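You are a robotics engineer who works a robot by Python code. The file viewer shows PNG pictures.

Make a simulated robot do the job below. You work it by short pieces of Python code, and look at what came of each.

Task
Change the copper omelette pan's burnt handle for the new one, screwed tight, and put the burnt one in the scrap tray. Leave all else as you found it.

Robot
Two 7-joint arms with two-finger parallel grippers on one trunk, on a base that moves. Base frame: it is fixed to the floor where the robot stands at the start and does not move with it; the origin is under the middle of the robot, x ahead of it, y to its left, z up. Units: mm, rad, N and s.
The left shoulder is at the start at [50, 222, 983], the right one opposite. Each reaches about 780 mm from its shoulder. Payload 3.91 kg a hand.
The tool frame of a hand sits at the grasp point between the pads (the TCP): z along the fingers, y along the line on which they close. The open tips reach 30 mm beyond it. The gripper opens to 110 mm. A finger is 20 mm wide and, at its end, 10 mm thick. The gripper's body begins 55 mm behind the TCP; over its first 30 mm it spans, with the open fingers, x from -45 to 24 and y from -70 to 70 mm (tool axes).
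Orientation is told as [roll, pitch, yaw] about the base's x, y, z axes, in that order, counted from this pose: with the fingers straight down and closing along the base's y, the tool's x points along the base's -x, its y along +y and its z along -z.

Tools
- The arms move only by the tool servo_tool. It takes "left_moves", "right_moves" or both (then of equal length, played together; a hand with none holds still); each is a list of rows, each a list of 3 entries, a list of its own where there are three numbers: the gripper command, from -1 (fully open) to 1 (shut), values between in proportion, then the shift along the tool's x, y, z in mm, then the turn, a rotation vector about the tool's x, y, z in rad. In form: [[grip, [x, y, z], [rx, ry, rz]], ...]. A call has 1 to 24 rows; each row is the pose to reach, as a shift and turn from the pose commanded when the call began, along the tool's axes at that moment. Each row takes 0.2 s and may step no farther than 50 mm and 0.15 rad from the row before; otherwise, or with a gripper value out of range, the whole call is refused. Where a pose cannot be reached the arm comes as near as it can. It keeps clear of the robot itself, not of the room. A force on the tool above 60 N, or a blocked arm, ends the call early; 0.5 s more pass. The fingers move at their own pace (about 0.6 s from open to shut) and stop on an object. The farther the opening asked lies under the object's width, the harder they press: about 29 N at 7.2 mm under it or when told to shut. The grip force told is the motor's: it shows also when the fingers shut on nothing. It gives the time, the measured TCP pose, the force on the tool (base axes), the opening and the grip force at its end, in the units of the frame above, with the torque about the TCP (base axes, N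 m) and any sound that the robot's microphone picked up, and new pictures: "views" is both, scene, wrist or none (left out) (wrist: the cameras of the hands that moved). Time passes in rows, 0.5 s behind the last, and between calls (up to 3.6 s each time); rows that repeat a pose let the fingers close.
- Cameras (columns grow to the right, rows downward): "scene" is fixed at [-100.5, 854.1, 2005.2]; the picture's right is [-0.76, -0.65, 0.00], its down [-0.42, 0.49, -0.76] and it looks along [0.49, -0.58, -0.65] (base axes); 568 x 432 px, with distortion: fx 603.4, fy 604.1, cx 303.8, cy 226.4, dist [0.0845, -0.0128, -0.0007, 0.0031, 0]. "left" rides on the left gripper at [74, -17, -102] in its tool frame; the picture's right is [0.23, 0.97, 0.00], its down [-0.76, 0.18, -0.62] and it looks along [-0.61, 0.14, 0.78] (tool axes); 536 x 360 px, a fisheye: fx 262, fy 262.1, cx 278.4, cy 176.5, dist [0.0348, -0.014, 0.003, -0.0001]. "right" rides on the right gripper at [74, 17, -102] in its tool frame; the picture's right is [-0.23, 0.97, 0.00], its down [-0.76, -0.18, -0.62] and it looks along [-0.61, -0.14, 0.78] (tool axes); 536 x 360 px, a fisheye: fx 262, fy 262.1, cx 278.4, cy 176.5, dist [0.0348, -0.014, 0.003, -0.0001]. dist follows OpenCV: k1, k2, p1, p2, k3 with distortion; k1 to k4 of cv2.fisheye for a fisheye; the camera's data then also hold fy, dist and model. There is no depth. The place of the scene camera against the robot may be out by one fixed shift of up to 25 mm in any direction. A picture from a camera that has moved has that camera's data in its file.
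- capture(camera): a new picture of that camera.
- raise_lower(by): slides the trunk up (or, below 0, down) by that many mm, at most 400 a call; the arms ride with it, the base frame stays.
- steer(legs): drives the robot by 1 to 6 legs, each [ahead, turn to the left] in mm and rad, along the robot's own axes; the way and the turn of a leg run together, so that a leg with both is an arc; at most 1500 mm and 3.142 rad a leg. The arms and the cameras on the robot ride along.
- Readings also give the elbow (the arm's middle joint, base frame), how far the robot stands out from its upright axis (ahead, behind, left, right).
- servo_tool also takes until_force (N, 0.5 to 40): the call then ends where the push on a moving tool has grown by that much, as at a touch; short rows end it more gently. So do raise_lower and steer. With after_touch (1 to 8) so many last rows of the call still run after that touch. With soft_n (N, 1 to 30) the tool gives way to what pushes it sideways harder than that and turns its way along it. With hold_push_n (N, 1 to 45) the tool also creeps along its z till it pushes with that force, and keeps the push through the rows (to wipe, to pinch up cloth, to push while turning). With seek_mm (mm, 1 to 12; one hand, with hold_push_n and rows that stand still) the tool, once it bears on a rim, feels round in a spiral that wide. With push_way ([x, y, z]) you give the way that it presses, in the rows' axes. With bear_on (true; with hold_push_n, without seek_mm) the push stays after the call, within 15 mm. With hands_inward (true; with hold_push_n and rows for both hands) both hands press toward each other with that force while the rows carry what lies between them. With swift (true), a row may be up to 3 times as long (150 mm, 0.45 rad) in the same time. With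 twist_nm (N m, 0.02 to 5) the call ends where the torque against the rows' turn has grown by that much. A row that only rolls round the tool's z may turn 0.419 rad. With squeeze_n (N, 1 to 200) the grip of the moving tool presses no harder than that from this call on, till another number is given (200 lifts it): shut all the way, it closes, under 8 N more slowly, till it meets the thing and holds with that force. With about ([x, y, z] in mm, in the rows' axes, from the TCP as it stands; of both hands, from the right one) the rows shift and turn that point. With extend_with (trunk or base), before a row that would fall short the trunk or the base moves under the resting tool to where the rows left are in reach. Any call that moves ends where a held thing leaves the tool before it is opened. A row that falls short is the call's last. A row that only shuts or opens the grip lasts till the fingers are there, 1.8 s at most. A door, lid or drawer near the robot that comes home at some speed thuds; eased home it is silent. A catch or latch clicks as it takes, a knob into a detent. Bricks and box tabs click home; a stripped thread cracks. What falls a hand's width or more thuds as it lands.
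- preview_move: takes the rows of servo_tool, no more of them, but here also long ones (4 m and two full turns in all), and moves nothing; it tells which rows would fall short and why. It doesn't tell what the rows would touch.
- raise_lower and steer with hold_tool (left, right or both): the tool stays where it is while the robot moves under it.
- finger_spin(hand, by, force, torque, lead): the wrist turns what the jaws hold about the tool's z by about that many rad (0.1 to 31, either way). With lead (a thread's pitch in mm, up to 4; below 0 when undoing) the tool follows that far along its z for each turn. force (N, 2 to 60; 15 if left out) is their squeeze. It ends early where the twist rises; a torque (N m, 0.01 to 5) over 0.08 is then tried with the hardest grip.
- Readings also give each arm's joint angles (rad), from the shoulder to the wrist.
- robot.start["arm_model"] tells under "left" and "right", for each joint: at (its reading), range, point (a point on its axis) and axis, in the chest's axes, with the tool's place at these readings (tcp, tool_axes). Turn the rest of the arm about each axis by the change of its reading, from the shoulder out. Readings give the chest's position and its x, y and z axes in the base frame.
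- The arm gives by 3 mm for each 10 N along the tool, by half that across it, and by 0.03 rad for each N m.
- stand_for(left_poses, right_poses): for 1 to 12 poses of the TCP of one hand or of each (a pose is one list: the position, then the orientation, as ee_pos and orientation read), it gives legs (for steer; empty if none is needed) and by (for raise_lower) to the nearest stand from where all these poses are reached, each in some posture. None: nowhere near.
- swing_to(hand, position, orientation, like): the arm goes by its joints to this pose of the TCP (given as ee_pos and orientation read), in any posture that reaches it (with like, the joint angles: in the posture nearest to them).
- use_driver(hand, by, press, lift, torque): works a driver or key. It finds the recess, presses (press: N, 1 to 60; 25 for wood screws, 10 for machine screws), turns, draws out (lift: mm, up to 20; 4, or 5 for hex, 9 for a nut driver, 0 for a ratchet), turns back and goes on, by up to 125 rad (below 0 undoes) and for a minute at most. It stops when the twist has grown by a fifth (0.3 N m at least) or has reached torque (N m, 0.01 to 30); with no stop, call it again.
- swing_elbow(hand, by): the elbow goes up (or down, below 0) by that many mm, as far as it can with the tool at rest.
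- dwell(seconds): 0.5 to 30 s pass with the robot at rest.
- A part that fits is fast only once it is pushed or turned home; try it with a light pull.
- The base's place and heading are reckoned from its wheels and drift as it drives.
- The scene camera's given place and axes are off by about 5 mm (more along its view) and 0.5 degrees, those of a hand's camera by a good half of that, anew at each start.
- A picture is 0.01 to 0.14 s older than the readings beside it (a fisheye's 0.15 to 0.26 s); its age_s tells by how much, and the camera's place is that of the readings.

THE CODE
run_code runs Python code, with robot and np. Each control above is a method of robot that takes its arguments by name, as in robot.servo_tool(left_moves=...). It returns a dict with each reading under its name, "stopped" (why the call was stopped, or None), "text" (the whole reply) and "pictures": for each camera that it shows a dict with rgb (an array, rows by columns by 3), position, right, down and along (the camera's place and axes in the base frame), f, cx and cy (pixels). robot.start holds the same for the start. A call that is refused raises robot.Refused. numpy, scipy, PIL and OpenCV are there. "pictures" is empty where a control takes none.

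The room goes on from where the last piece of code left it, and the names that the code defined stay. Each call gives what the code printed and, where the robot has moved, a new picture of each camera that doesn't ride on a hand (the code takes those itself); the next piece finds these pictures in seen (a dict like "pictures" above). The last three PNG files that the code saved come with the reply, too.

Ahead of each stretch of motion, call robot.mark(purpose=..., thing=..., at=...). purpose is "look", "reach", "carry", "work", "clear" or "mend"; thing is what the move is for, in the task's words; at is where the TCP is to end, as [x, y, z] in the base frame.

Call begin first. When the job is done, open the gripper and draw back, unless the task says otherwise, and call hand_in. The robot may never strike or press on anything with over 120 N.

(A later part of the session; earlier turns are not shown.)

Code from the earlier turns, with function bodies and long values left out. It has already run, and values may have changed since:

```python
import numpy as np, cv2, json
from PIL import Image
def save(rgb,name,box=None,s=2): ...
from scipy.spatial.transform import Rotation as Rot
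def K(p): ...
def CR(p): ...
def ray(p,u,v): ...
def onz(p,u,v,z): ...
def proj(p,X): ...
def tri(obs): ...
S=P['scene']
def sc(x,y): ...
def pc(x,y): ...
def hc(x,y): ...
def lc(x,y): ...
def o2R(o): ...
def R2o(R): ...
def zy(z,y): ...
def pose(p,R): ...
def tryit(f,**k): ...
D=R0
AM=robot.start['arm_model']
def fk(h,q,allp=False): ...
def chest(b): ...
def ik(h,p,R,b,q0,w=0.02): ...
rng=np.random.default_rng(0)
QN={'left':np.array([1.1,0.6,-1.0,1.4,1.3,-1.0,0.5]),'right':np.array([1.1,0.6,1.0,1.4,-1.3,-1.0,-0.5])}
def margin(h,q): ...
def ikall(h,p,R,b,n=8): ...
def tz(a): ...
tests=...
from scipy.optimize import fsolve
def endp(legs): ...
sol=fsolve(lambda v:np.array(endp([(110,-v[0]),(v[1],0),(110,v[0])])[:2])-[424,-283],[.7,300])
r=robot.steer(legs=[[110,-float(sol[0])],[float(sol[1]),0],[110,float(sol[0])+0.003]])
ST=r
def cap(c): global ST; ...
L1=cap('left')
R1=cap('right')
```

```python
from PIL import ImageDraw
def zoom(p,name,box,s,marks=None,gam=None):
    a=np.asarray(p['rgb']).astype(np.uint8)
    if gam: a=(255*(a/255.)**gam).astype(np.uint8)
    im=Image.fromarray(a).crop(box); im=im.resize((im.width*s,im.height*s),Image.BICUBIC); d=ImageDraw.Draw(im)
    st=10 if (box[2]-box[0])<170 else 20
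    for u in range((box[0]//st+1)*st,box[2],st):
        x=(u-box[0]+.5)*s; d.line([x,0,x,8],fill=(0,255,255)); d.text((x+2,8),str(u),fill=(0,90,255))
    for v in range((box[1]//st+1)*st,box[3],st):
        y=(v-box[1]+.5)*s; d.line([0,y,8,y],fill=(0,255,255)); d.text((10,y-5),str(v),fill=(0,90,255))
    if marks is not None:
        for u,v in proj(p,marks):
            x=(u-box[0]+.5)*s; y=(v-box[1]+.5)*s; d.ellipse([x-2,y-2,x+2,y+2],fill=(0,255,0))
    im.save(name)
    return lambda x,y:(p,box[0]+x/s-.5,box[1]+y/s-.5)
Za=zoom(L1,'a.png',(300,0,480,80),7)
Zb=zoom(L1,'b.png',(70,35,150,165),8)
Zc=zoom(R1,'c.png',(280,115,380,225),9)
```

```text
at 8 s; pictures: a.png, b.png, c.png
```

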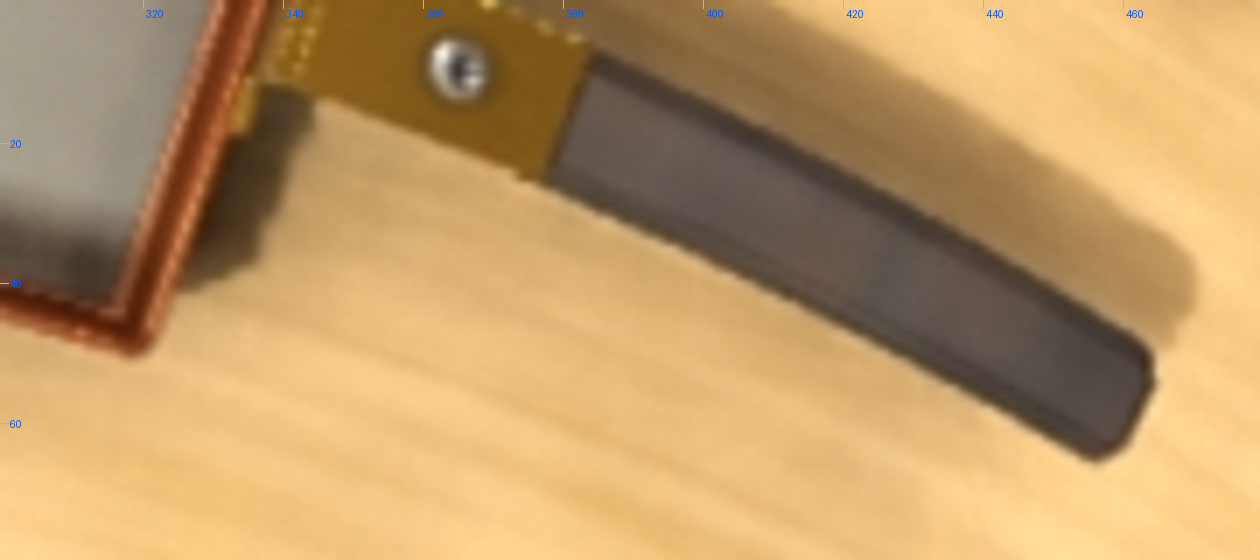

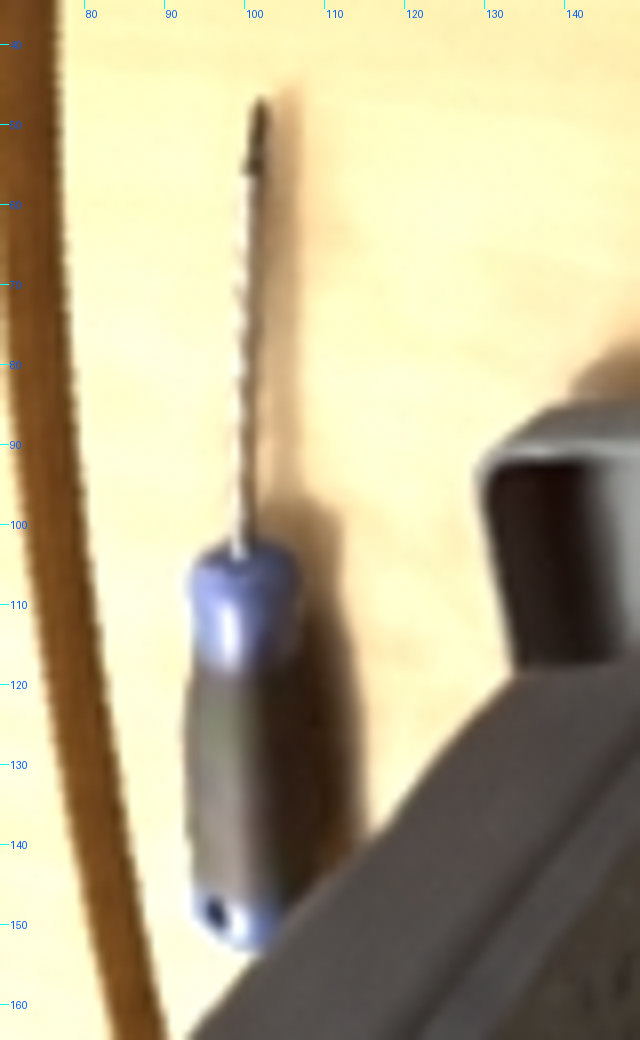

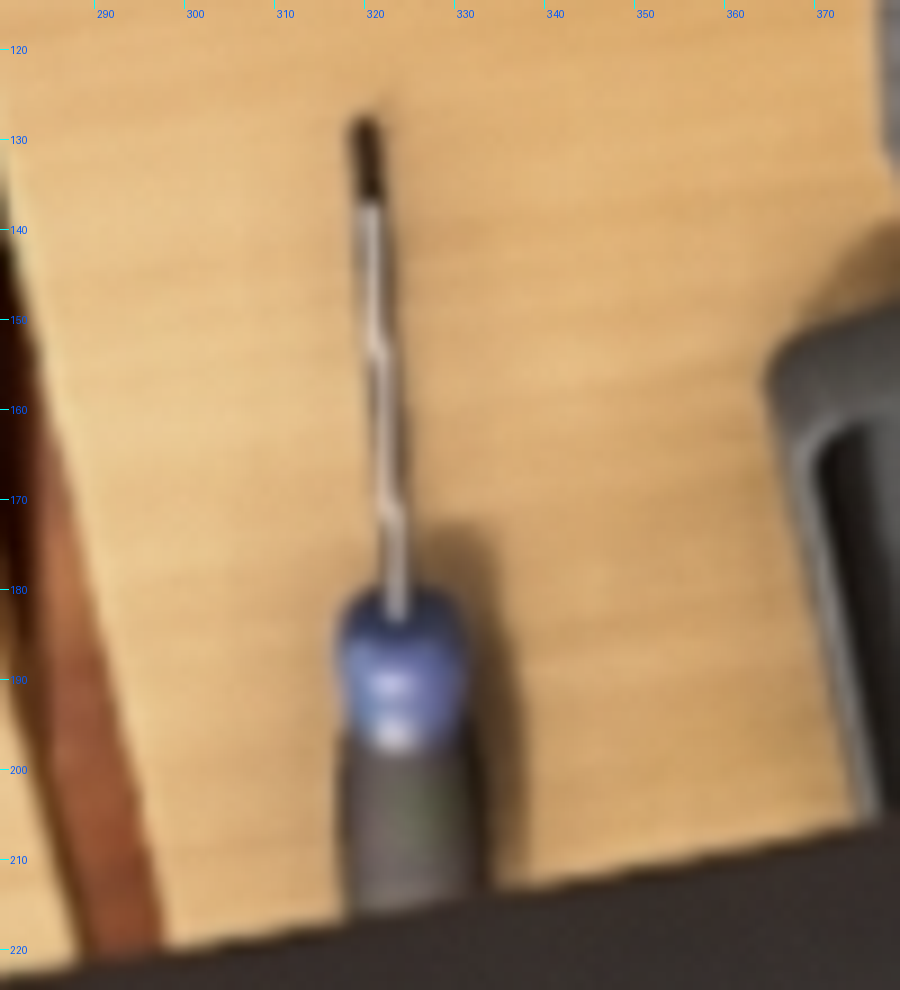

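```python
print('tip',tri([Zb(262,98),Zc(364,117)]))
print('blackend',tri([Zb(252,176),Zc(370,204)]))
print('root',tri([Zb(243,556),Zc(397,618)]))
def h2(p,x,y): return (p,x/2-.5,y/2-.5)
print('pan c1',tri([h2(L1,390,41),h2(R1,867,162)]))
print('pan c2',tri([Za(140,352),h2(R1,1041,155)]))
print('bamboo base',tri([h2(L1,44,117),h2(R1,393,345)]))
print('tray c',tri([Zb(484,475),Zc(812,455)]))
for z in [760,765,770]:
    print('end',z,onz(*Zb(238,950),z+8), onz(*Zb(215,912),z+12))
for z in [790,800,810,820]:
    print(z,'screw',onz(*Za(460,70),z),onz(S,*pc(437,465),z),'hend',onz(*Za(1135,420),z),onz(S,*pc(50,770),z))
Zd=zoom(L1,'a.png',(370,110,490,190),9,gam=2)
Ze=zoom(L1,'b.png',(120,60,240,220),6)
Zf=zoom(R1,'c.png',(410,0,536,100),8)
```

```text
tip (array([ 864.436, -573.246,  769.29 ]), [0.39, 0.39])
blackend (array([ 880.436, -574.563,  771.108]), [0.88, 0.88])
root (array([ 967.269, -580.074,  775.449]), [0.92, 0.92])
pan c1 (array([ 804.549, -409.748,  794.268]), [0.73, 0.73])
pan c2 (array([ 807.618, -235.928,  794.794]), [1.8, 1.8])
bamboo base (array([ 889.964, -776.271,  782.18 ]), [3.42, 3.42])
tray c (array([ 930.821, -505.417,  793.36 ]), [0.84, 0.84])
end 760 [1086.767 -605.011  768.   ] [1072.62  -607.263  772.   ]
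end 765 [1082.523 -601.192  773.   ] [1068.515 -603.375  777.   ]
end 770 [1078.279 -597.373  778.   ] [1064.41  -599.487  782.   ]
790 screw [ 735.547 -192.994  790.   ] [ 743.698 -188.357  790.   ] hend [740.505 -12.964 790.   ] [745.711 -18.377 790.   ]
800 screw [ 736.098 -196.098  800.   ] [ 736.751 -179.778  800.   ] hend [740.921 -20.962 800.   ] [738.748 -11.197 800.   ]
810 screw [ 736.648 -199.203  810.   ] [ 729.804 -171.2    810.   ] hend [741.337 -28.959 810.   ] [731.784  -4.018 810.   ]
820 screw [ 737.199 -202.307  820.   ] [ 722.857 -162.621  820.   ] hend [741.752 -36.957 820.   ] [724.821   3.162 820.   ]
at 8 s; pictures: a.png, b.png, c.png
```

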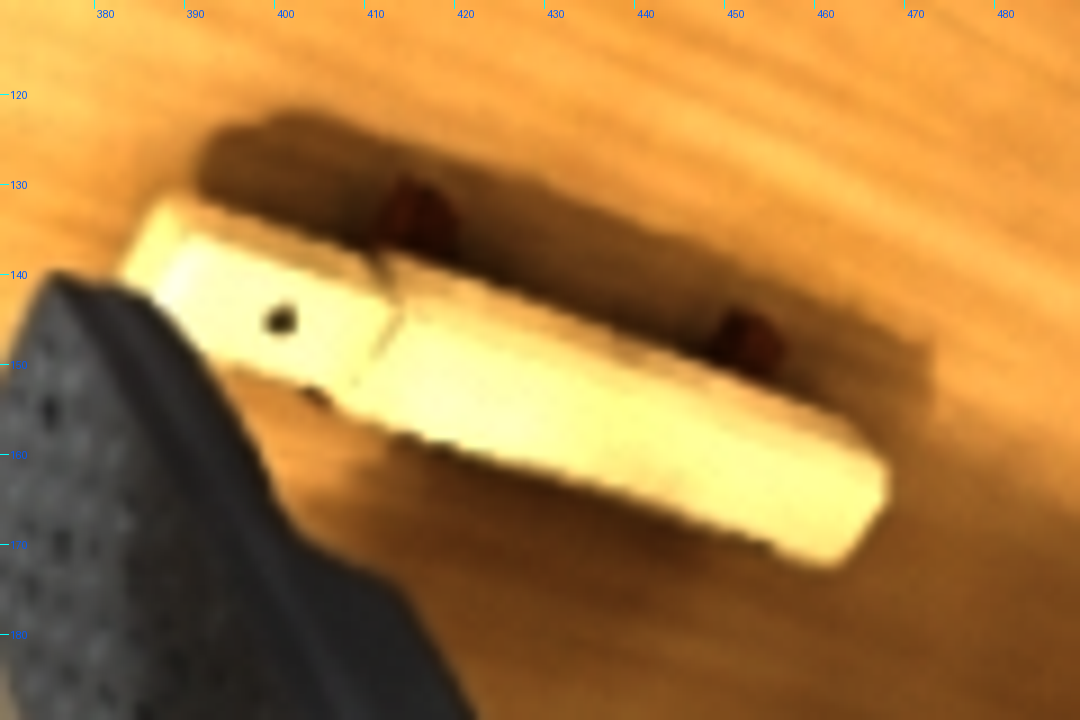

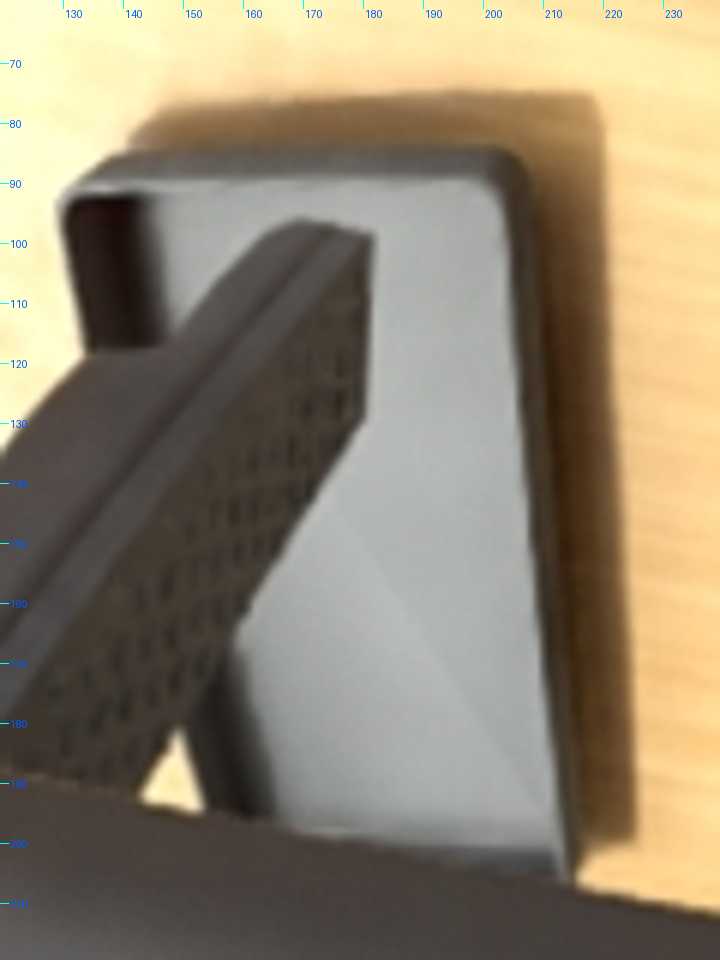

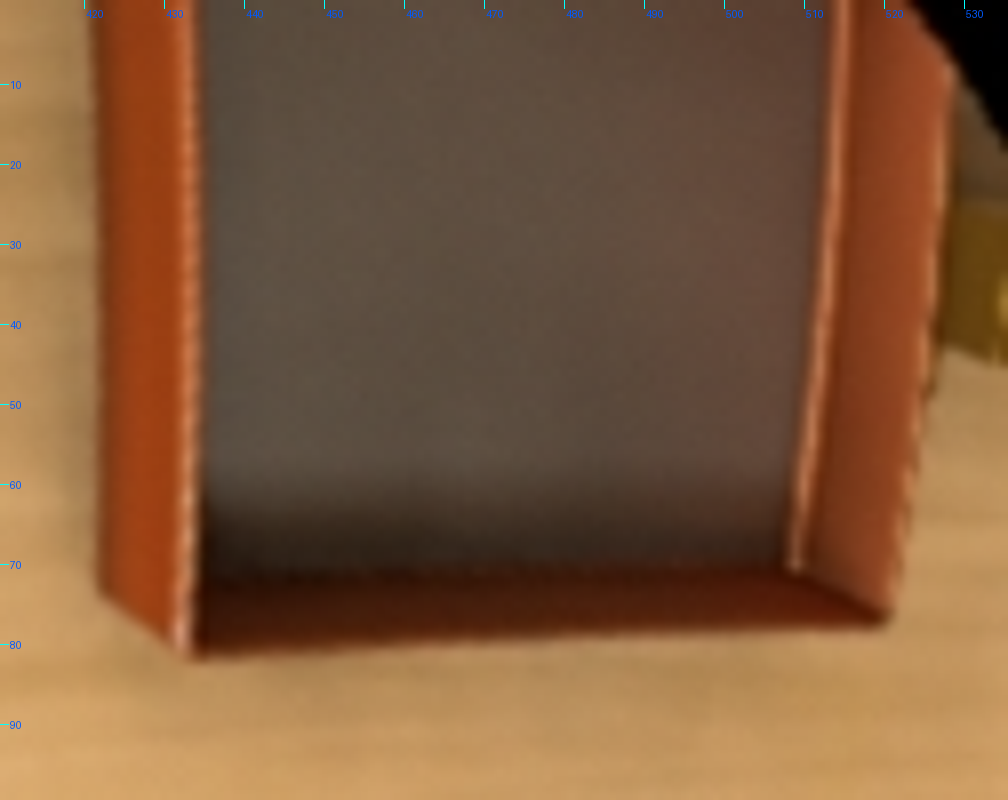

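```python
from scipy.interpolate import PchipInterpolator, CubicSpline
from scipy.spatial.transform import Slerp
def upd(r):
    global ST
    if 'left_ee_pos' in r: ST=r
    return r
def cur(h): return np.array(ST[h+'_ee_pos'],float),o2R(ST[h+'_orientation'])
def qcur(h): return np.array(ST[h+'_joint angles'])
def bcur():
    c=ST['chest position']; a=ST['chest axes'][0]; return (c[0],c[1],np.arctan2(a[1],a[0]),c[2])
GR={'left':-1.,'right':-1.}
def g4(mm): return float(np.clip(1-2*mm/110,-1,1))
def dense(h,wps,vmax,wmax,start=None):
    p0,Q0=start or cur(h)
    Ps=[p0]+[np.array(w[0],float) for w in wps]; Rs=[Q0]+[w[1] for w in wps]
    Gs=[GR[h]]
    for w in wps: Gs.append(w[2] if len(w)>2 and w[2] is not None else Gs[-1])
    c=[0]
    for i in range(1,len(Ps)):
        c.append(c[-1]+max(np.linalg.norm(Ps[i]-Ps[i-1])/vmax,Rot.from_matrix(Rs[i]@Rs[i-1].T).magnitude()/wmax,0.3))
    c=np.array(c); fp=PchipInterpolator(c,np.array(Ps)); sl=Slerp(c,Rot.from_matrix(np.array(Rs)))
    return c[-1],lambda s:(fp(s*c[-1]),sl(np.clip(s*c[-1],0,c[-1])).as_matrix(),float(np.interp(s*c[-1],c,Gs)))
def ease(n):
    t=np.arange(n)+.5; k=max(1.,min(2.5,n/3)); v=np.minimum(1,np.minimum(t,n-t)/k); return np.cumsum(v)/v.sum()
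def plan(left=None,right=None,v=40,w=0.12,n=None):
    W={k:x for k,x in (('left',left),('right',right)) if x}
    Fs={h:dense(h,x,v,w) for h,x in W.items()}
    N=n or int(np.ceil(max(f[0] for f in Fs.values())))+2
    while True:
        out={h:[Fs[h][1](s) for s in ease(N)] for h in W}; ok=True
        for h in W:
            seq=[cur(h)]+out[h]
            for a,b in zip(seq,seq[1:]):
                if np.linalg.norm(a[0]-b[0])>48.5 or Rot.from_matrix(a[1].T@b[1]).magnitude()>0.145: ok=False
        if ok: return out
        N+=1
def torows(seq,base):
    p0,Q0=base
    return [[float(np.clip(g,-1,1)),[float(x) for x in Q0.T@(p-p0)],[float(x) for x in Rot.from_matrix(Q0.T@Q).as_rotvec()]] for p,Q,g in seq]
def brief(r):
    keep=('t:','ee_pos','orientation','wrist_force','torque','finger_gap','gripper_force','joint','elbow')
    skip=('trunk travel','stands out','chest axes','robot x')
    print('\n'.join(l for l in r['text'].split('\n') if not l.startswith(skip)))
def pre(pl):
    k={h+'_moves':torows(s[:24] if len(s)<=24 else [s[i] for i in np.linspace(0,len(s)-1,24).round().astype(int)],cur(h)) for h,s in pl.items()}
    print(len(list(pl.values())[0]),'rows'); return tryit(robot.preview_move,**k)
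def go(pl,quiet=False,**kw):
    n=len(list(pl.values())[0]); base={h:cur(h) for h in pl}
    for i in range(0,n,24):
        k={h+'_moves':torows(s[i:i+24],base[h]) for h,s in pl.items()}
        r=upd(robot.servo_tool(**k,**kw))
        for h,s in pl.items(): base[h]=s[i:i+24][-1][:2]; GR[h]=s[i:i+24][-1][2]
        if r['stopped']: print('STOPPED',r['stopped']); break
    if not quiet: brief(r)
    return r
dd=np.array([864.4-967.3,-573.2+580.1,0]); dd/=np.linalg.norm(dd); print(dd)
RD=np.array([dd,np.cross([0,0,-1],dd),[0,0,-1]]).T; print(R2o(RD))
pl=plan(right=[([985,-581,880],RD,g4(60))]); pre(pl)
pl=plan(right=[([985,-581,880],RD,g4(60)),([985,-581,795],RD)]); pre(pl)
b=bcur(); q0=qcur('right'); print(fk('right',q0)[0]@chest(b)[1].T+chest(b)[0])
o=ikall('right',[985,-581,880],RD,b,5)
for m,q,e in o: print(m,q,e)
qt=o[0][1]
for s in np.linspace(0,1,6):
    X,Rt=fk('right',q0+(qt-q0)*s); print((chest(b)[1]@X+chest(b)[0]).round(),Rt[:,2])
```

```text
[-0.998  0.067  0.   ]
[ 0.     0.    -0.067]
9 rows
every row is in reach
13 rows
right hand would fall short: row 11, 12, 13 (row 11: joint 1, 2 at its end (1 is at the shoulder); short by 34.0 mm and 0.0 rad; another posture of the arm reaches the last pose; with extend_with the robot looks for a place from which the rows are in reach)
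[ 751.671 -611.167 1008.346]
0.3953677684122332 [ 1.54   0.746 -1.495  1.161  1.528 -1.612  0.497] [ 715.005 -682.796 1059.025]
0.39361675756849834 [ 1.537  0.746 -1.491  1.161  1.526 -1.614  0.497] [ 715.013 -682.772 1058.574]
0.35438736391099046 [ 1.486  0.741 -1.397  1.161  1.467 -1.653  0.494] [ 715.274 -681.817 1048.463]
0.3335324430462252 [ 1.459  0.737 -1.347  1.161  1.435 -1.674  0.491] [ 715.46  -681.021 1043.1  ]
0.2817962274517605 [ 1.394  0.722 -1.224  1.161  1.356 -1.725  0.482] [ 716.06  -678.161 1029.851]
[ 752. -611. 1008.] [ 0.    -0.001 -1.   ]
[ 780. -676.  981.] [ 0.093  0.187 -0.978]
[ 816. -693.  925.] [ 0.108  0.332 -0.937]
[ 868. -662.  873.] [ 0.047  0.383 -0.922]
[ 926. -612.  853.] [-0.023  0.28  -0.96 ]
[ 985. -581.  880.] [ 0.  0. -1.]
at 8 s; pictures: scene
```

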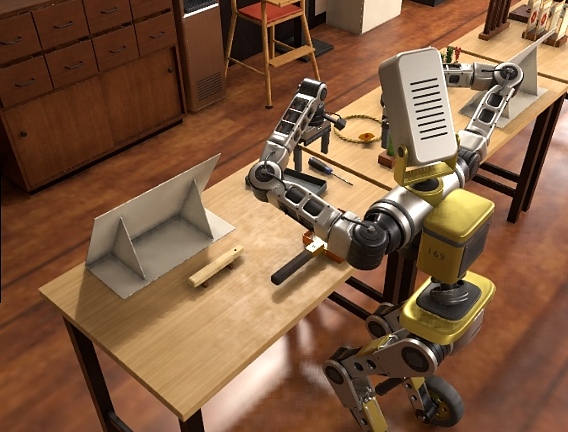

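```python
off=np.array([864.4,-573.2,769.3])-onz(S,*sc(823,246),769.3); print(off, np.array([804.5,-409.7,794])-onz(S,*pc(688,88),794))
bam=[onz(S,u,v,785)+off for u,v in [(393,153),(405,145),(416,137)]]; print(bam)
for z in [980,1020,1060]: print(z,proj(S,bam[0]-off+[0,0,z-785]),proj(S,bam[2]-off+[0,0,z-785]))
def armpts(h,q,b):
    c,Rc=chest(b); X,Rt,pts=fk(h,q,True); X=Rc@X+c; Rt=Rc@Rt; el=Rc@pts[3]+c; wr=Rc@pts[5]+c; sh=Rc@pts[1]+c
    out=[(sh+(el-sh)*s,55) for s in np.linspace(.3,1,5)]+[(el+(wr-el)*s,50) for s in np.linspace(0,1,7)]
    out+=[(X+Rt@np.array(v),r) for v,r in [((0,65,25),12),((0,-65,25),12),((0,65,-20),15),((0,-65,-20),15),((-10,45,-75),40),((-10,-45,-75),40),((0,0,-130),45),((85,0,-115),35)]]
    return out
def dbam(h,q,b):
    return min(np.linalg.norm(p-np.array([B[0],B[1],np.clip(p[2],760,1030)]))-r-15 for p,r in armpts(h,q,b) for B in bam)
print(dbam('right',q0,b))
for tp in [[985,-581,900],[900,-560,950],[860,-540,960]]:
  for qq in [[1.0,.7,-.7,1.4,1.1,-1.7,.5],[1.3,.8,-1.2,1.4,1.4,-1.7,.5],[1.7,.7,-1.7,1.4,1.7,-1.5,.5]]:
    qt,e,er,el=ik('right',tp,RD,b,np.array(qq),0.005)
    print(tp,qt.round(2),round(e,1),el.round(),[round(dbam('right',q0+(qt-q0)*s,b)) for s in np.linspace(0,1,8)])
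```

```text
[  7.749 -35.74    0.   ] [ 10.497 -33.77    0.   ]
[array([ 853.614, -802.524,  785.   ]), array([ 849.558, -874.951,  785.   ]), array([ 848.231, -947.482,  785.   ])]
980 [[398.713 104.714]] [[422.967  89.426]]
1020 [[399.992  94.023]] [[424.523  78.914]]
1060 [[401.312  83.035]] [[426.125  68.119]]
125.75147171058978
[985, -581, 900] [ 1.23  0.62 -0.8   1.16  1.06 -1.95  0.41] 0.0 [ 723. -656.  994.] [126, 70, 24, -10, -28, 15, 62, 112]
[985, -581, 900] [ 1.42  0.72 -1.21  1.16  1.36 -1.77  0.48] 0.0 [ 718. -677. 1037.] [126, 70, 28, -2, -8, 21, 60, 101]
[985, -581, 900] [ 1.71  0.74 -1.73  1.16  1.69 -1.55  0.49] 0.0 [ 714. -682. 1093.] [126, 70, 35, 13, 7, 36, 68, 109]
[900, -560, 950] [ 1.34  0.88 -0.99  1.63  1.43 -1.98  0.76] 0.0 [ 683. -715. 1029.] [126, 90, 63, 45, 38, 55, 92, 109]
[900, -560, 950] [ 1.43  0.91 -1.13  1.63  1.5  -1.91  0.77] 0.0 [ 679. -721. 1046.] [126, 90, 64, 47, 41, 59, 93, 110]
[900, -560, 950] [ 1.83  0.95 -1.69  1.63  1.73 -1.66  0.76] 0.0 [ 666. -727. 1112.] [126, 89, 67, 55, 59, 84, 102, 128]
[860, -540, 960] [ 1.37  0.94 -1.01  1.82  1.54 -1.98  0.92] 0.0 [ 671. -727. 1037.] [126, 98, 79, 69, 68, 84, 114, 122]
[860, -540, 960] [ 1.44  0.96 -1.11  1.82  1.58 -1.93  0.92] 0.0 [ 668. -730. 1049.] [126, 98, 80, 70, 69, 86, 115, 124]
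[860, -540, 960] [ 1.87  1.01 -1.67  1.82  1.76 -1.68  0.9 ] 0.0 [ 652. -738. 1115.] [126, 97, 81, 75, 83, 107, 124, 144]
at 8 s; pictures: none, as the robot has not moved
```

```python
qt,e,er,el=ik('right',[860,-540,955],RD,b,np.array([1.65,.9,-1.5,1.8,1.7,-1.7,.9]),0.005); print(qt,e,[round(dbam('right',q0+(qt-q0)*s,b)) for s in np.linspace(0,1,8)])
robot.mark(purpose='reach',thing='screwdriver',at=[985,-581,795])
r=upd(robot.swing_to(hand='right',position=[860,-540,955],orientation=[float(x) for x in R2o(RD)],like=[float(x) for x in qt])); brief(r)
R2=cap('right')
pl=plan(right=[([985,-581,850],RD,g4(60))]); r=pre(pl)
if 'every row' in r['text']: go(pl)
R3=cap('right'); L3=cap('left')
save(R2['rgb'],'a.png'); save(R3['rgb'],'b.png')
```

```text
[ 1.706  1.01  -1.477  1.822  1.694 -1.754  0.91 ] 0.00012201910571817571 [126, 97, 80, 73, 77, 98, 120, 135]
t: 11.4
left_ee_pos: [829.2, -288.3, 1055.0]
left_orientation: [0.0, 0.0, 0.015]
left_wrist_force: [0.2, -0.1, 0.0]
left_torque: [0.0, 0.0, 0.0]
left_finger_gap: 109.8
left_gripper_force: 0.1
left_joint angles: [1.709, 0.115, -1.164, 1.484, 1.681, -2.0, 1.421]
left_elbow: [766.1, -34.2, 1123.2]
right_ee_pos: [860.4, -539.2, 954.3]
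right_orientation: [-0.005, 0.002, -0.068]
right_wrist_force: [0.0, 0.7, -0.8]
right_torque: [0.01, 0.04, 0.03]
right_finger_gap: 110.0
right_gripper_force: 0.0
right_joint angles: [1.597, 1.005, -1.374, 1.829, 1.641, -1.784, 0.916]
right_elbow: [657.9, -738.0, 1082.5]
chest position: [426.3, -277.5, 1074.9]
7 rows
every row is in reach
t: 13.6
left_ee_pos: [829.1, -288.2, 1055.3]
left_orientation: [0.0, 0.0, 0.015]
left_wrist_force: [0.3, -1.0, -0.1]
left_torque: [0.02, 0.0, -0.02]
left_finger_gap: 109.8
left_gripper_force: 0.2
left_joint angles: [1.709, 0.115, -1.164, 1.482, 1.681, -2.0, 1.421]
left_elbow: [766.1, -34.2, 1123.2]
right_ee_pos: [985.6, -580.5, 850.9]
right_orientation: [0.003, 0.003, -0.066]
right_wrist_force: [0.0, 0.1, 0.1]
right_torque: [-0.02, -0.03, -0.03]
right_finger_gap: 60.1
right_gripper_force: 0.1
right_joint angles: [1.428, 0.737, -1.429, 1.145, 1.459, -1.566, 0.485]
right_elbow: [713.4, -681.7, 1042.2]
right joints allow a turn about the tool's z of: [2.443, -3.491]
chest position: [426.1, -277.5, 1074.8]
at 14 s; pictures: scene, a.png, b.png
```

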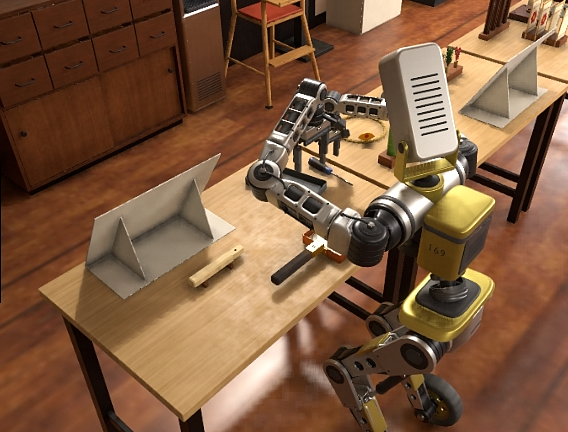

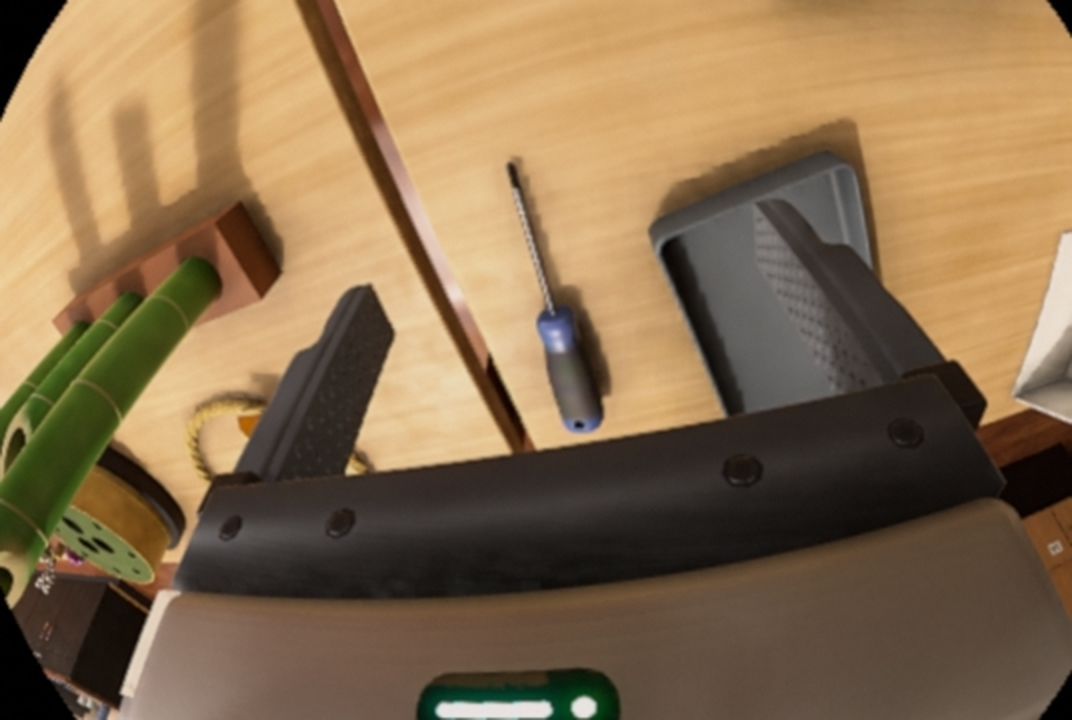

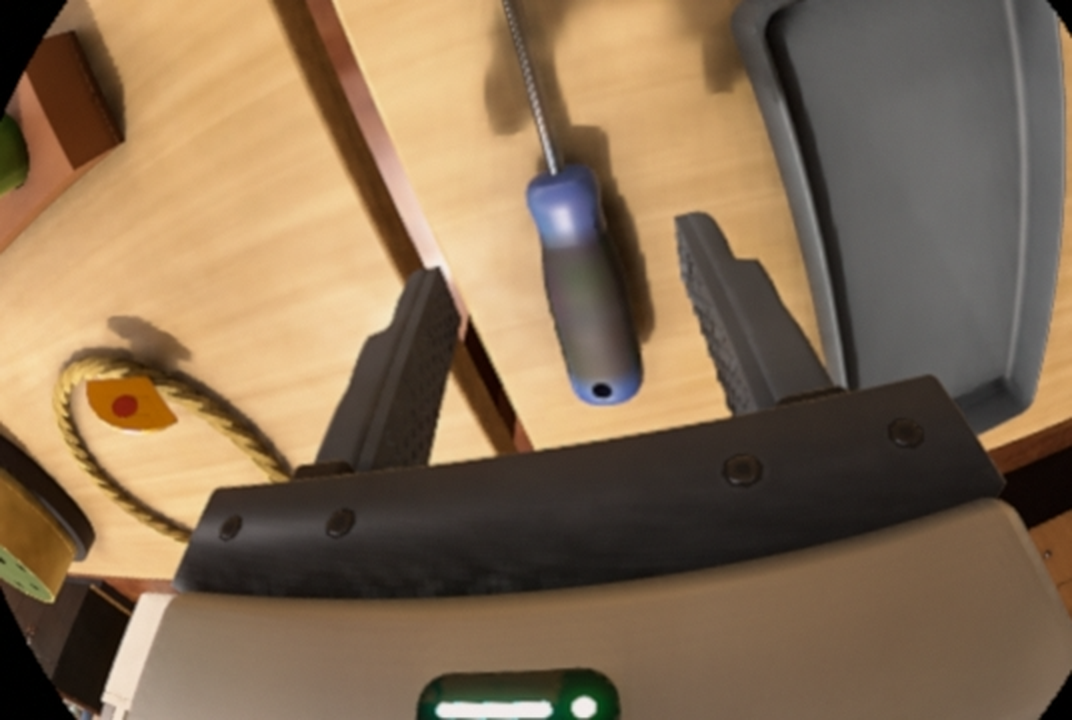

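```python
Z2=zoom(R2,'a.png',(225,70,335,225),7)
Z3=zoom(R3,'b.png',(235,60,345,215),7,gam=.8)
```

```text
at 14 s; pictures: a.png, b.png
```

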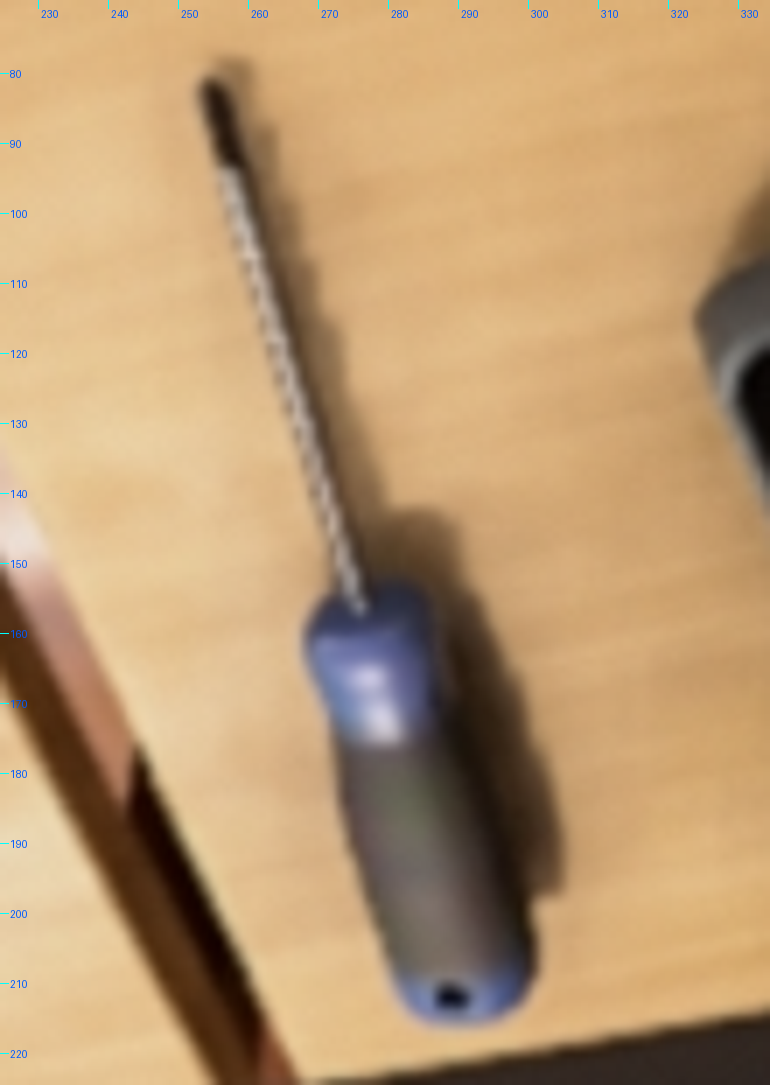

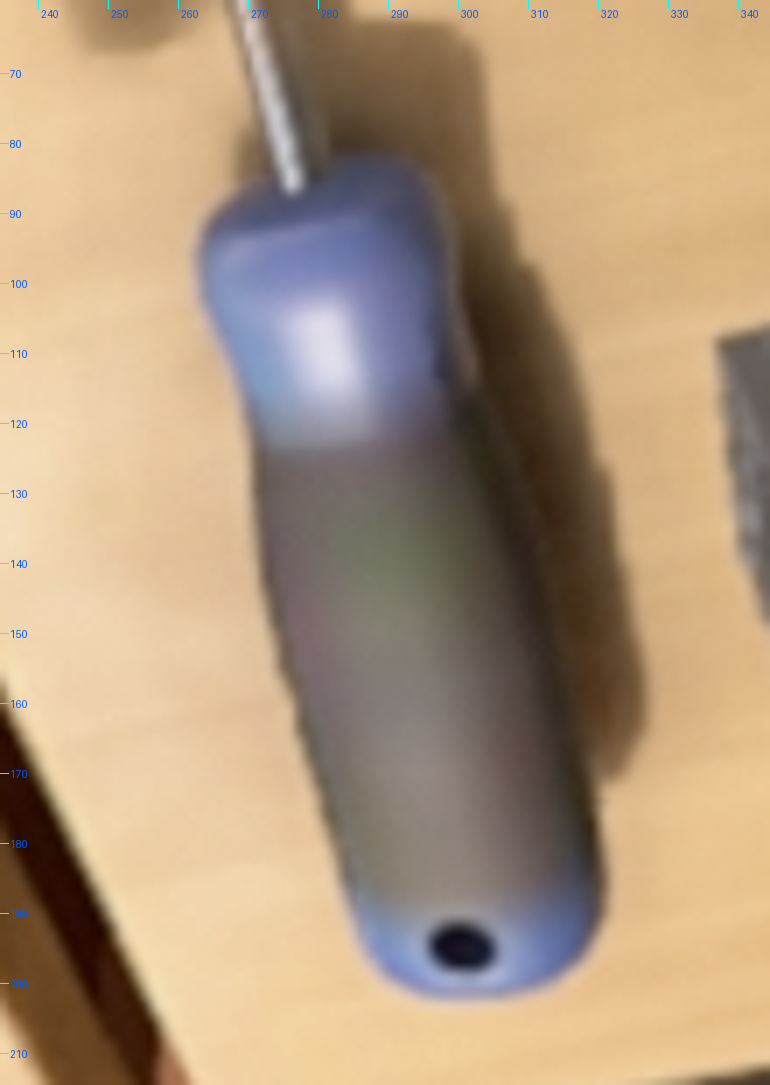

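```python
tip=tri([Zb(262,98),Zc(364,117),Z2(209,77)]); root=tri([Zb(243,556),Zc(397,618),Z2(363,612),Z3(297,190)]); hole=tri([Zb(215,912),Z2(451,997),Z3(462,947)])
print(tip,root,hole)
print('right only',tri([Zc(397,618),Z2(363,612),Z3(297,190)]),tri([Z2(451,997),Z3(462,947)]),tri([Zc(364,117),Z2(209,77)]))
ax=(root[0]-tip[0]); ax/=np.linalg.norm(ax); print(ax)
def lineinfo(A,ax,p,u,v):
    o,d=ray(p,u,v); n=np.cross(ax,d); n/=np.linalg.norm(n); r=(o-A)@n
    M=np.array([ax,-d,n]).T; s=np.linalg.solve(M,o-A); return round(s[0],1),round(r,1)
for q in [(197,260),(215,330),(245,415),(258,540),(275,640),(300,735),(350,905),(375,965),(452,230),(460,320),(478,385),(525,490),(565,620),(585,740),(606,880),(590,950),(470,998)]:
    print(q,lineinfo(root[0],ax,*Z3(*q)))
print(onz(*Z2(238,62),760),onz(*Z2(238,62),765))
```

```text
(array([ 865.161, -572.492,  769.19 ]), [0.98, 1.13, 1.87]) (array([ 968.439, -578.151,  775.749]), [2.14, 2.55, 1.41, 2.72]) (array([1044.887, -581.032,  805.292]), [0.35, 1.64, 1.4])
right only (array([ 973.382, -578.29 ,  767.599]), [1.22, 1.06, 1.64]) (array([1052.188, -582.515,  797.446]), [1.45, 1.45]) (array([ 868.65 , -572.636,  760.96 ]), [0.05, 0.05])
[ 0.997 -0.055  0.063]
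(197, 260) (np.float64(5.8), np.float64(-9.2))
(215, 330) (np.float64(13.6), np.float64(-9.4))
(245, 415) (np.float64(23.5), np.float64(-8.8))
(258, 540) (np.float64(37.8), np.float64(-11.1))
(275, 640) (np.float64(50.2), np.float64(-12.4))
(300, 735) (np.float64(62.9), np.float64(-12.7))
(350, 905) (np.float64(88.3), np.float64(-12.6))
(375, 965) (np.float64(98.5), np.float64(-11.7))
(452, 230) (np.float64(9.1), np.float64(16.5))
(460, 320) (np.float64(18.8), np.float64(15.3))
(478, 385) (np.float64(26.3), np.float64(15.7))
(525, 490) (np.float64(39.3), np.float64(18.3))
(565, 620) (np.float64(56.0), np.float64(19.8))
(585, 740) (np.float64(72.3), np.float64(19.5))
(606, 880) (np.float64(93.2), np.float64(19.0))
(590, 950) (np.float64(104.1), np.float64(15.4))
(470, 998) (np.float64(108.1), np.float64(-1.0))
[ 867.94  -567.411  760.   ] [ 866.594 -566.56   765.   ]
at 14 s; pictures: none, as the robot has not moved
```

```python
def camtool(p,pos,Q):
    return Q.T@(p['position']-pos),Q.T@CR(p)
pR,QR=cur('right'); pL,QL=cur('left')
print(camtool(R3,pR,QR)); print(camtool(L3,pL,QL))
def tips(pos,Q,g): return [pos+Q@np.array([x,y*g/2,30]) for x in (10,-10) for y in (1,-1)]
print(proj(R3,tips(pR,QR,60.1)),proj(R3,tips(pR,QR,110)),proj(L3,tips(pL,QL,109.8)))
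zoom(R3,'a.png',(180,90,390,200),6,marks=tips(pR,QR,60.1),gam=.8)
pp=dict(R3); pp['rgb']=R2['rgb']
zoom(pp,'b.png',(160,85,410,200),5,marks=tips(pR,QR,110),gam=.8)
zoom(L3,'c.png',(150,85,400,200),5,marks=tips(pL,QL,109.8),gam=.8)
```

```text
(array([  74.911,   17.624, -102.023]), array([[-0.226, -0.761, -0.608],
       [ 0.974, -0.179, -0.139],
       [-0.003, -0.623,  0.782]]))
(array([  73.169,  -17.404, -102.4  ]), array([[ 0.229, -0.762, -0.605],
       [ 0.974,  0.179,  0.142],
       [ 0.   , -0.622,  0.783]]))
[[326.156 113.014]
 [223.22  134.601]
 [330.472 143.025]
 [234.049 161.78 ]] [[369.372 105.511]
 [185.749 143.771]
 [370.791 135.777]
 [198.294 169.244]] [[370.591 141.48 ]
 [186.682 102.816]
 [358.018 167.198]
 [185.147 133.376]]
at 14 s; pictures: a.png, b.png, c.png
```

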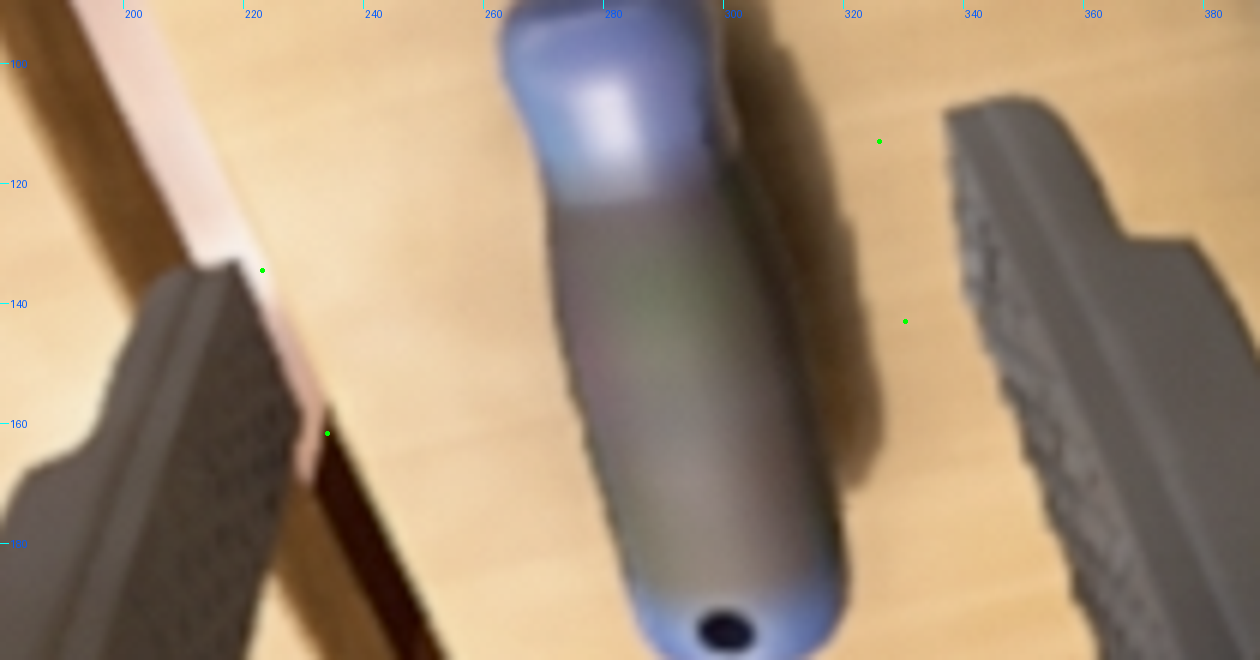

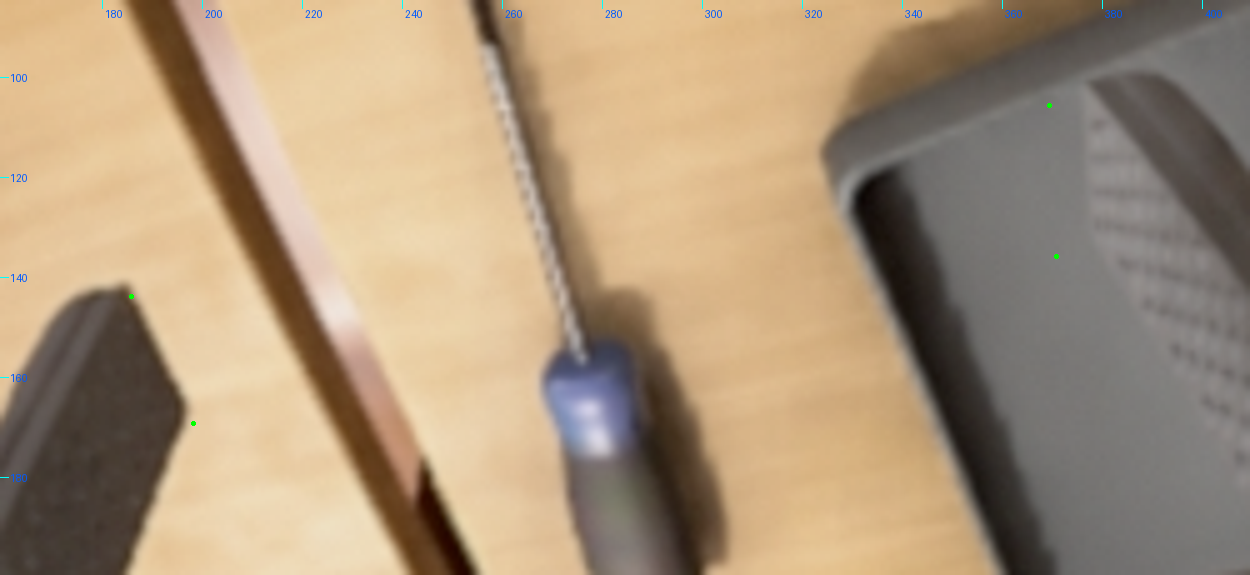

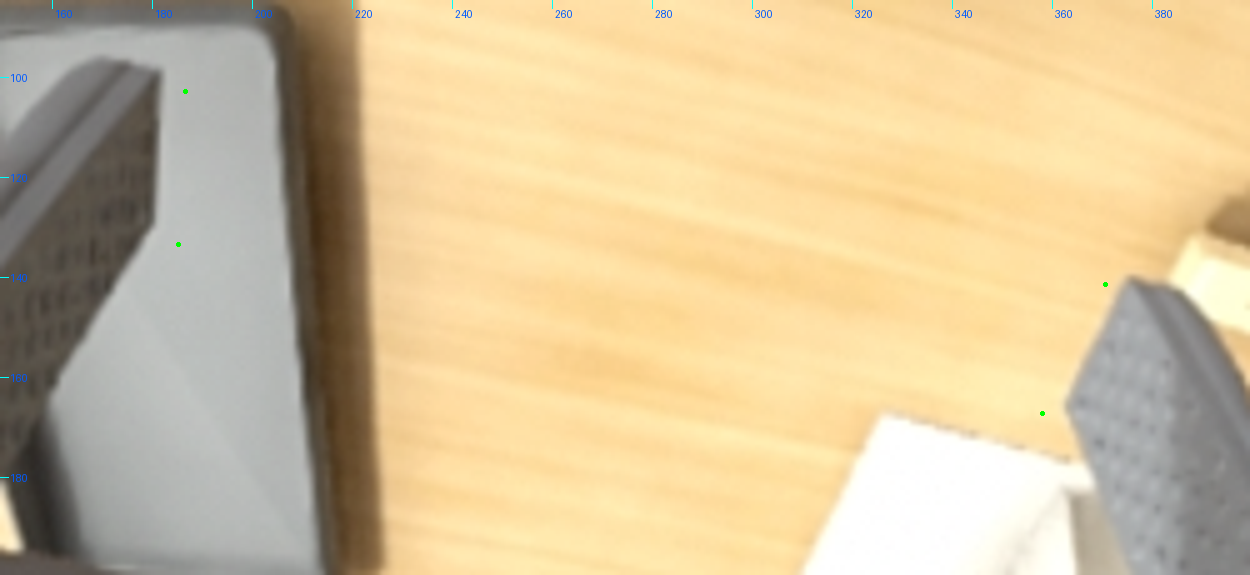

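```python
R3b=cap('right'); zoom(R3b,'a.png',(180,90,390,200),6,marks=tips(pR,QR,60.1),gam=.8)
GP=np.array([985.5,-578.5,792.]); dd=np.array([-1,.052,0]); dd/=np.linalg.norm(dd); RD=np.array([dd,np.cross([0,0,-1],dd),[0,0,-1]]).T
r=go(plan(right=[(GP+[0,0,12],RD,g4(46))],v=25),quiet=True)
r=go(plan(right=[(GP,RD,g4(46))],n=3),until_force=3)
R4=cap('right'); save(R4['rgb'],'b.png')
```

```text
t: 16.3
left_ee_pos: [829.2, -288.1, 1055.2]
left_orientation: [0.0, 0.0, 0.015]
left_wrist_force: [0.7, -0.3, 0.0]
left_torque: [0.02, 0.02, -0.02]
left_finger_gap: 109.8
left_gripper_force: 0.0
left_joint angles: [1.717, 0.112, -1.159, 1.473, 1.686, -2.007, 1.417]
left_elbow: [764.4, -36.1, 1120.0]
right_ee_pos: [984.5, -577.7, 792.5]
right_orientation: [-0.001, -0.004, -0.051]
right_wrist_force: [0.2, -0.1, 0.0]
right_torque: [0.01, 0.02, -0.01]
right_finger_gap: 45.5
right_gripper_force: 0.1
right_joint angles: [1.361, 0.71, -1.501, 1.107, 1.456, -1.438, 0.464]
right_elbow: [715.2, -671.6, 1025.6]
right joints allow a turn about the tool's z of: [2.443, -3.316]
chest position: [426.0, -277.4, 1070.2]
at 16 s; pictures: scene, a.png, b.png
```

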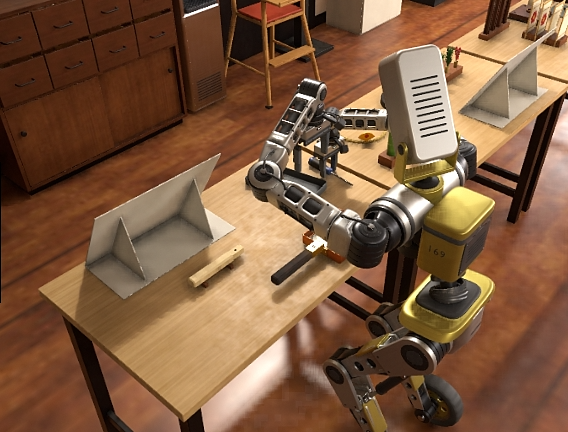

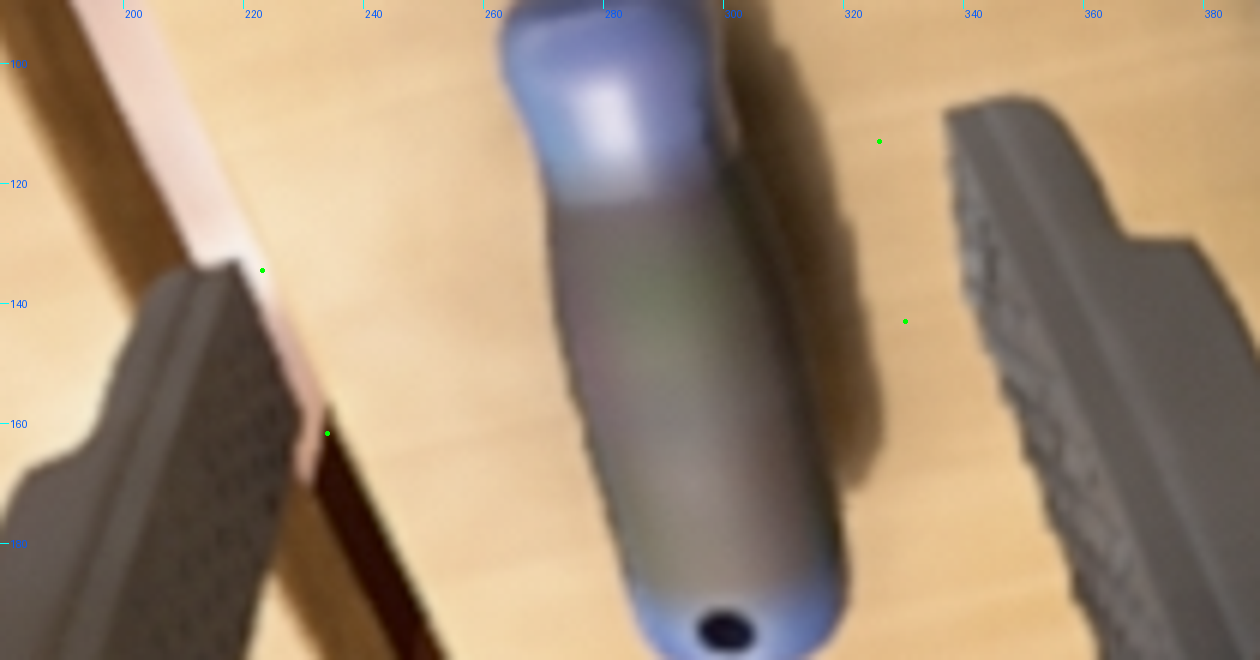

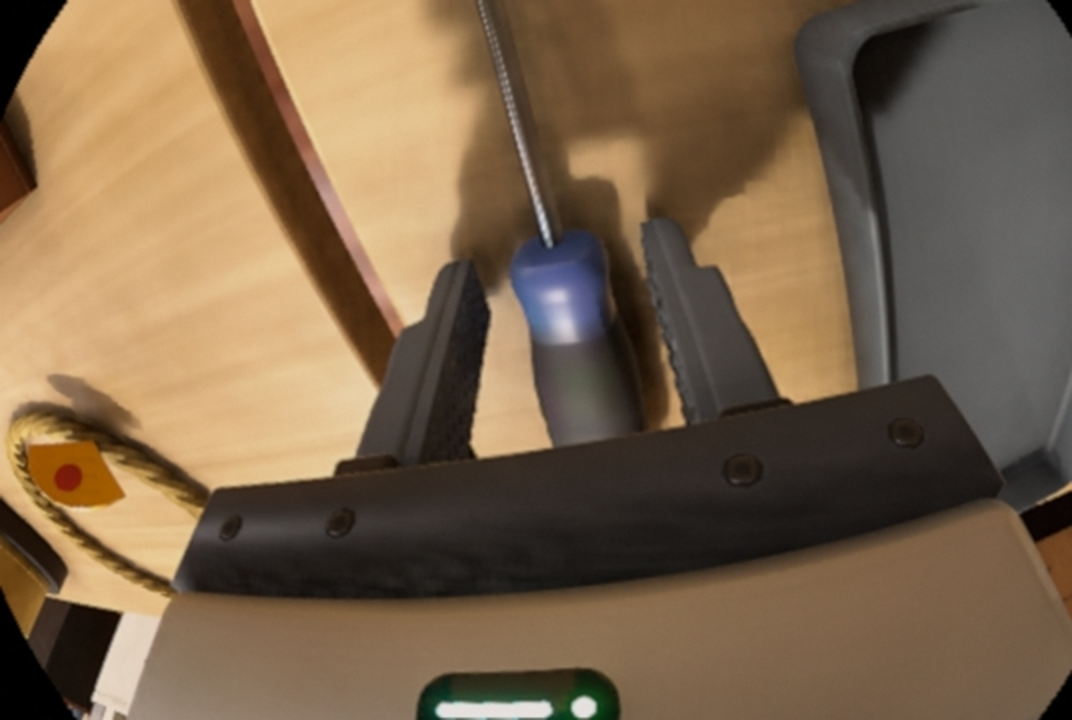

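```python
Z4=zoom(R4,'a.png',(215,80,365,200),8)
print(tri([Zc(397,618),Z2(363,612),Z3(297,190),h2(R4,549,245)]))
print(tri([Z3(297,190),h2(R4,549,245)]),tri([Zb(243,556),h2(R4,549,245)]))
```

```text
(array([ 974.219, -577.883,  766.508]), [1.55, 1.33, 1.48, 1.61])
(array([ 970.514, -575.521,  774.931]), [0.54, 0.54]) (array([ 963.808, -573.292,  786.212]), [1.35, 1.35])
at 16 s; pictures: a.png
```

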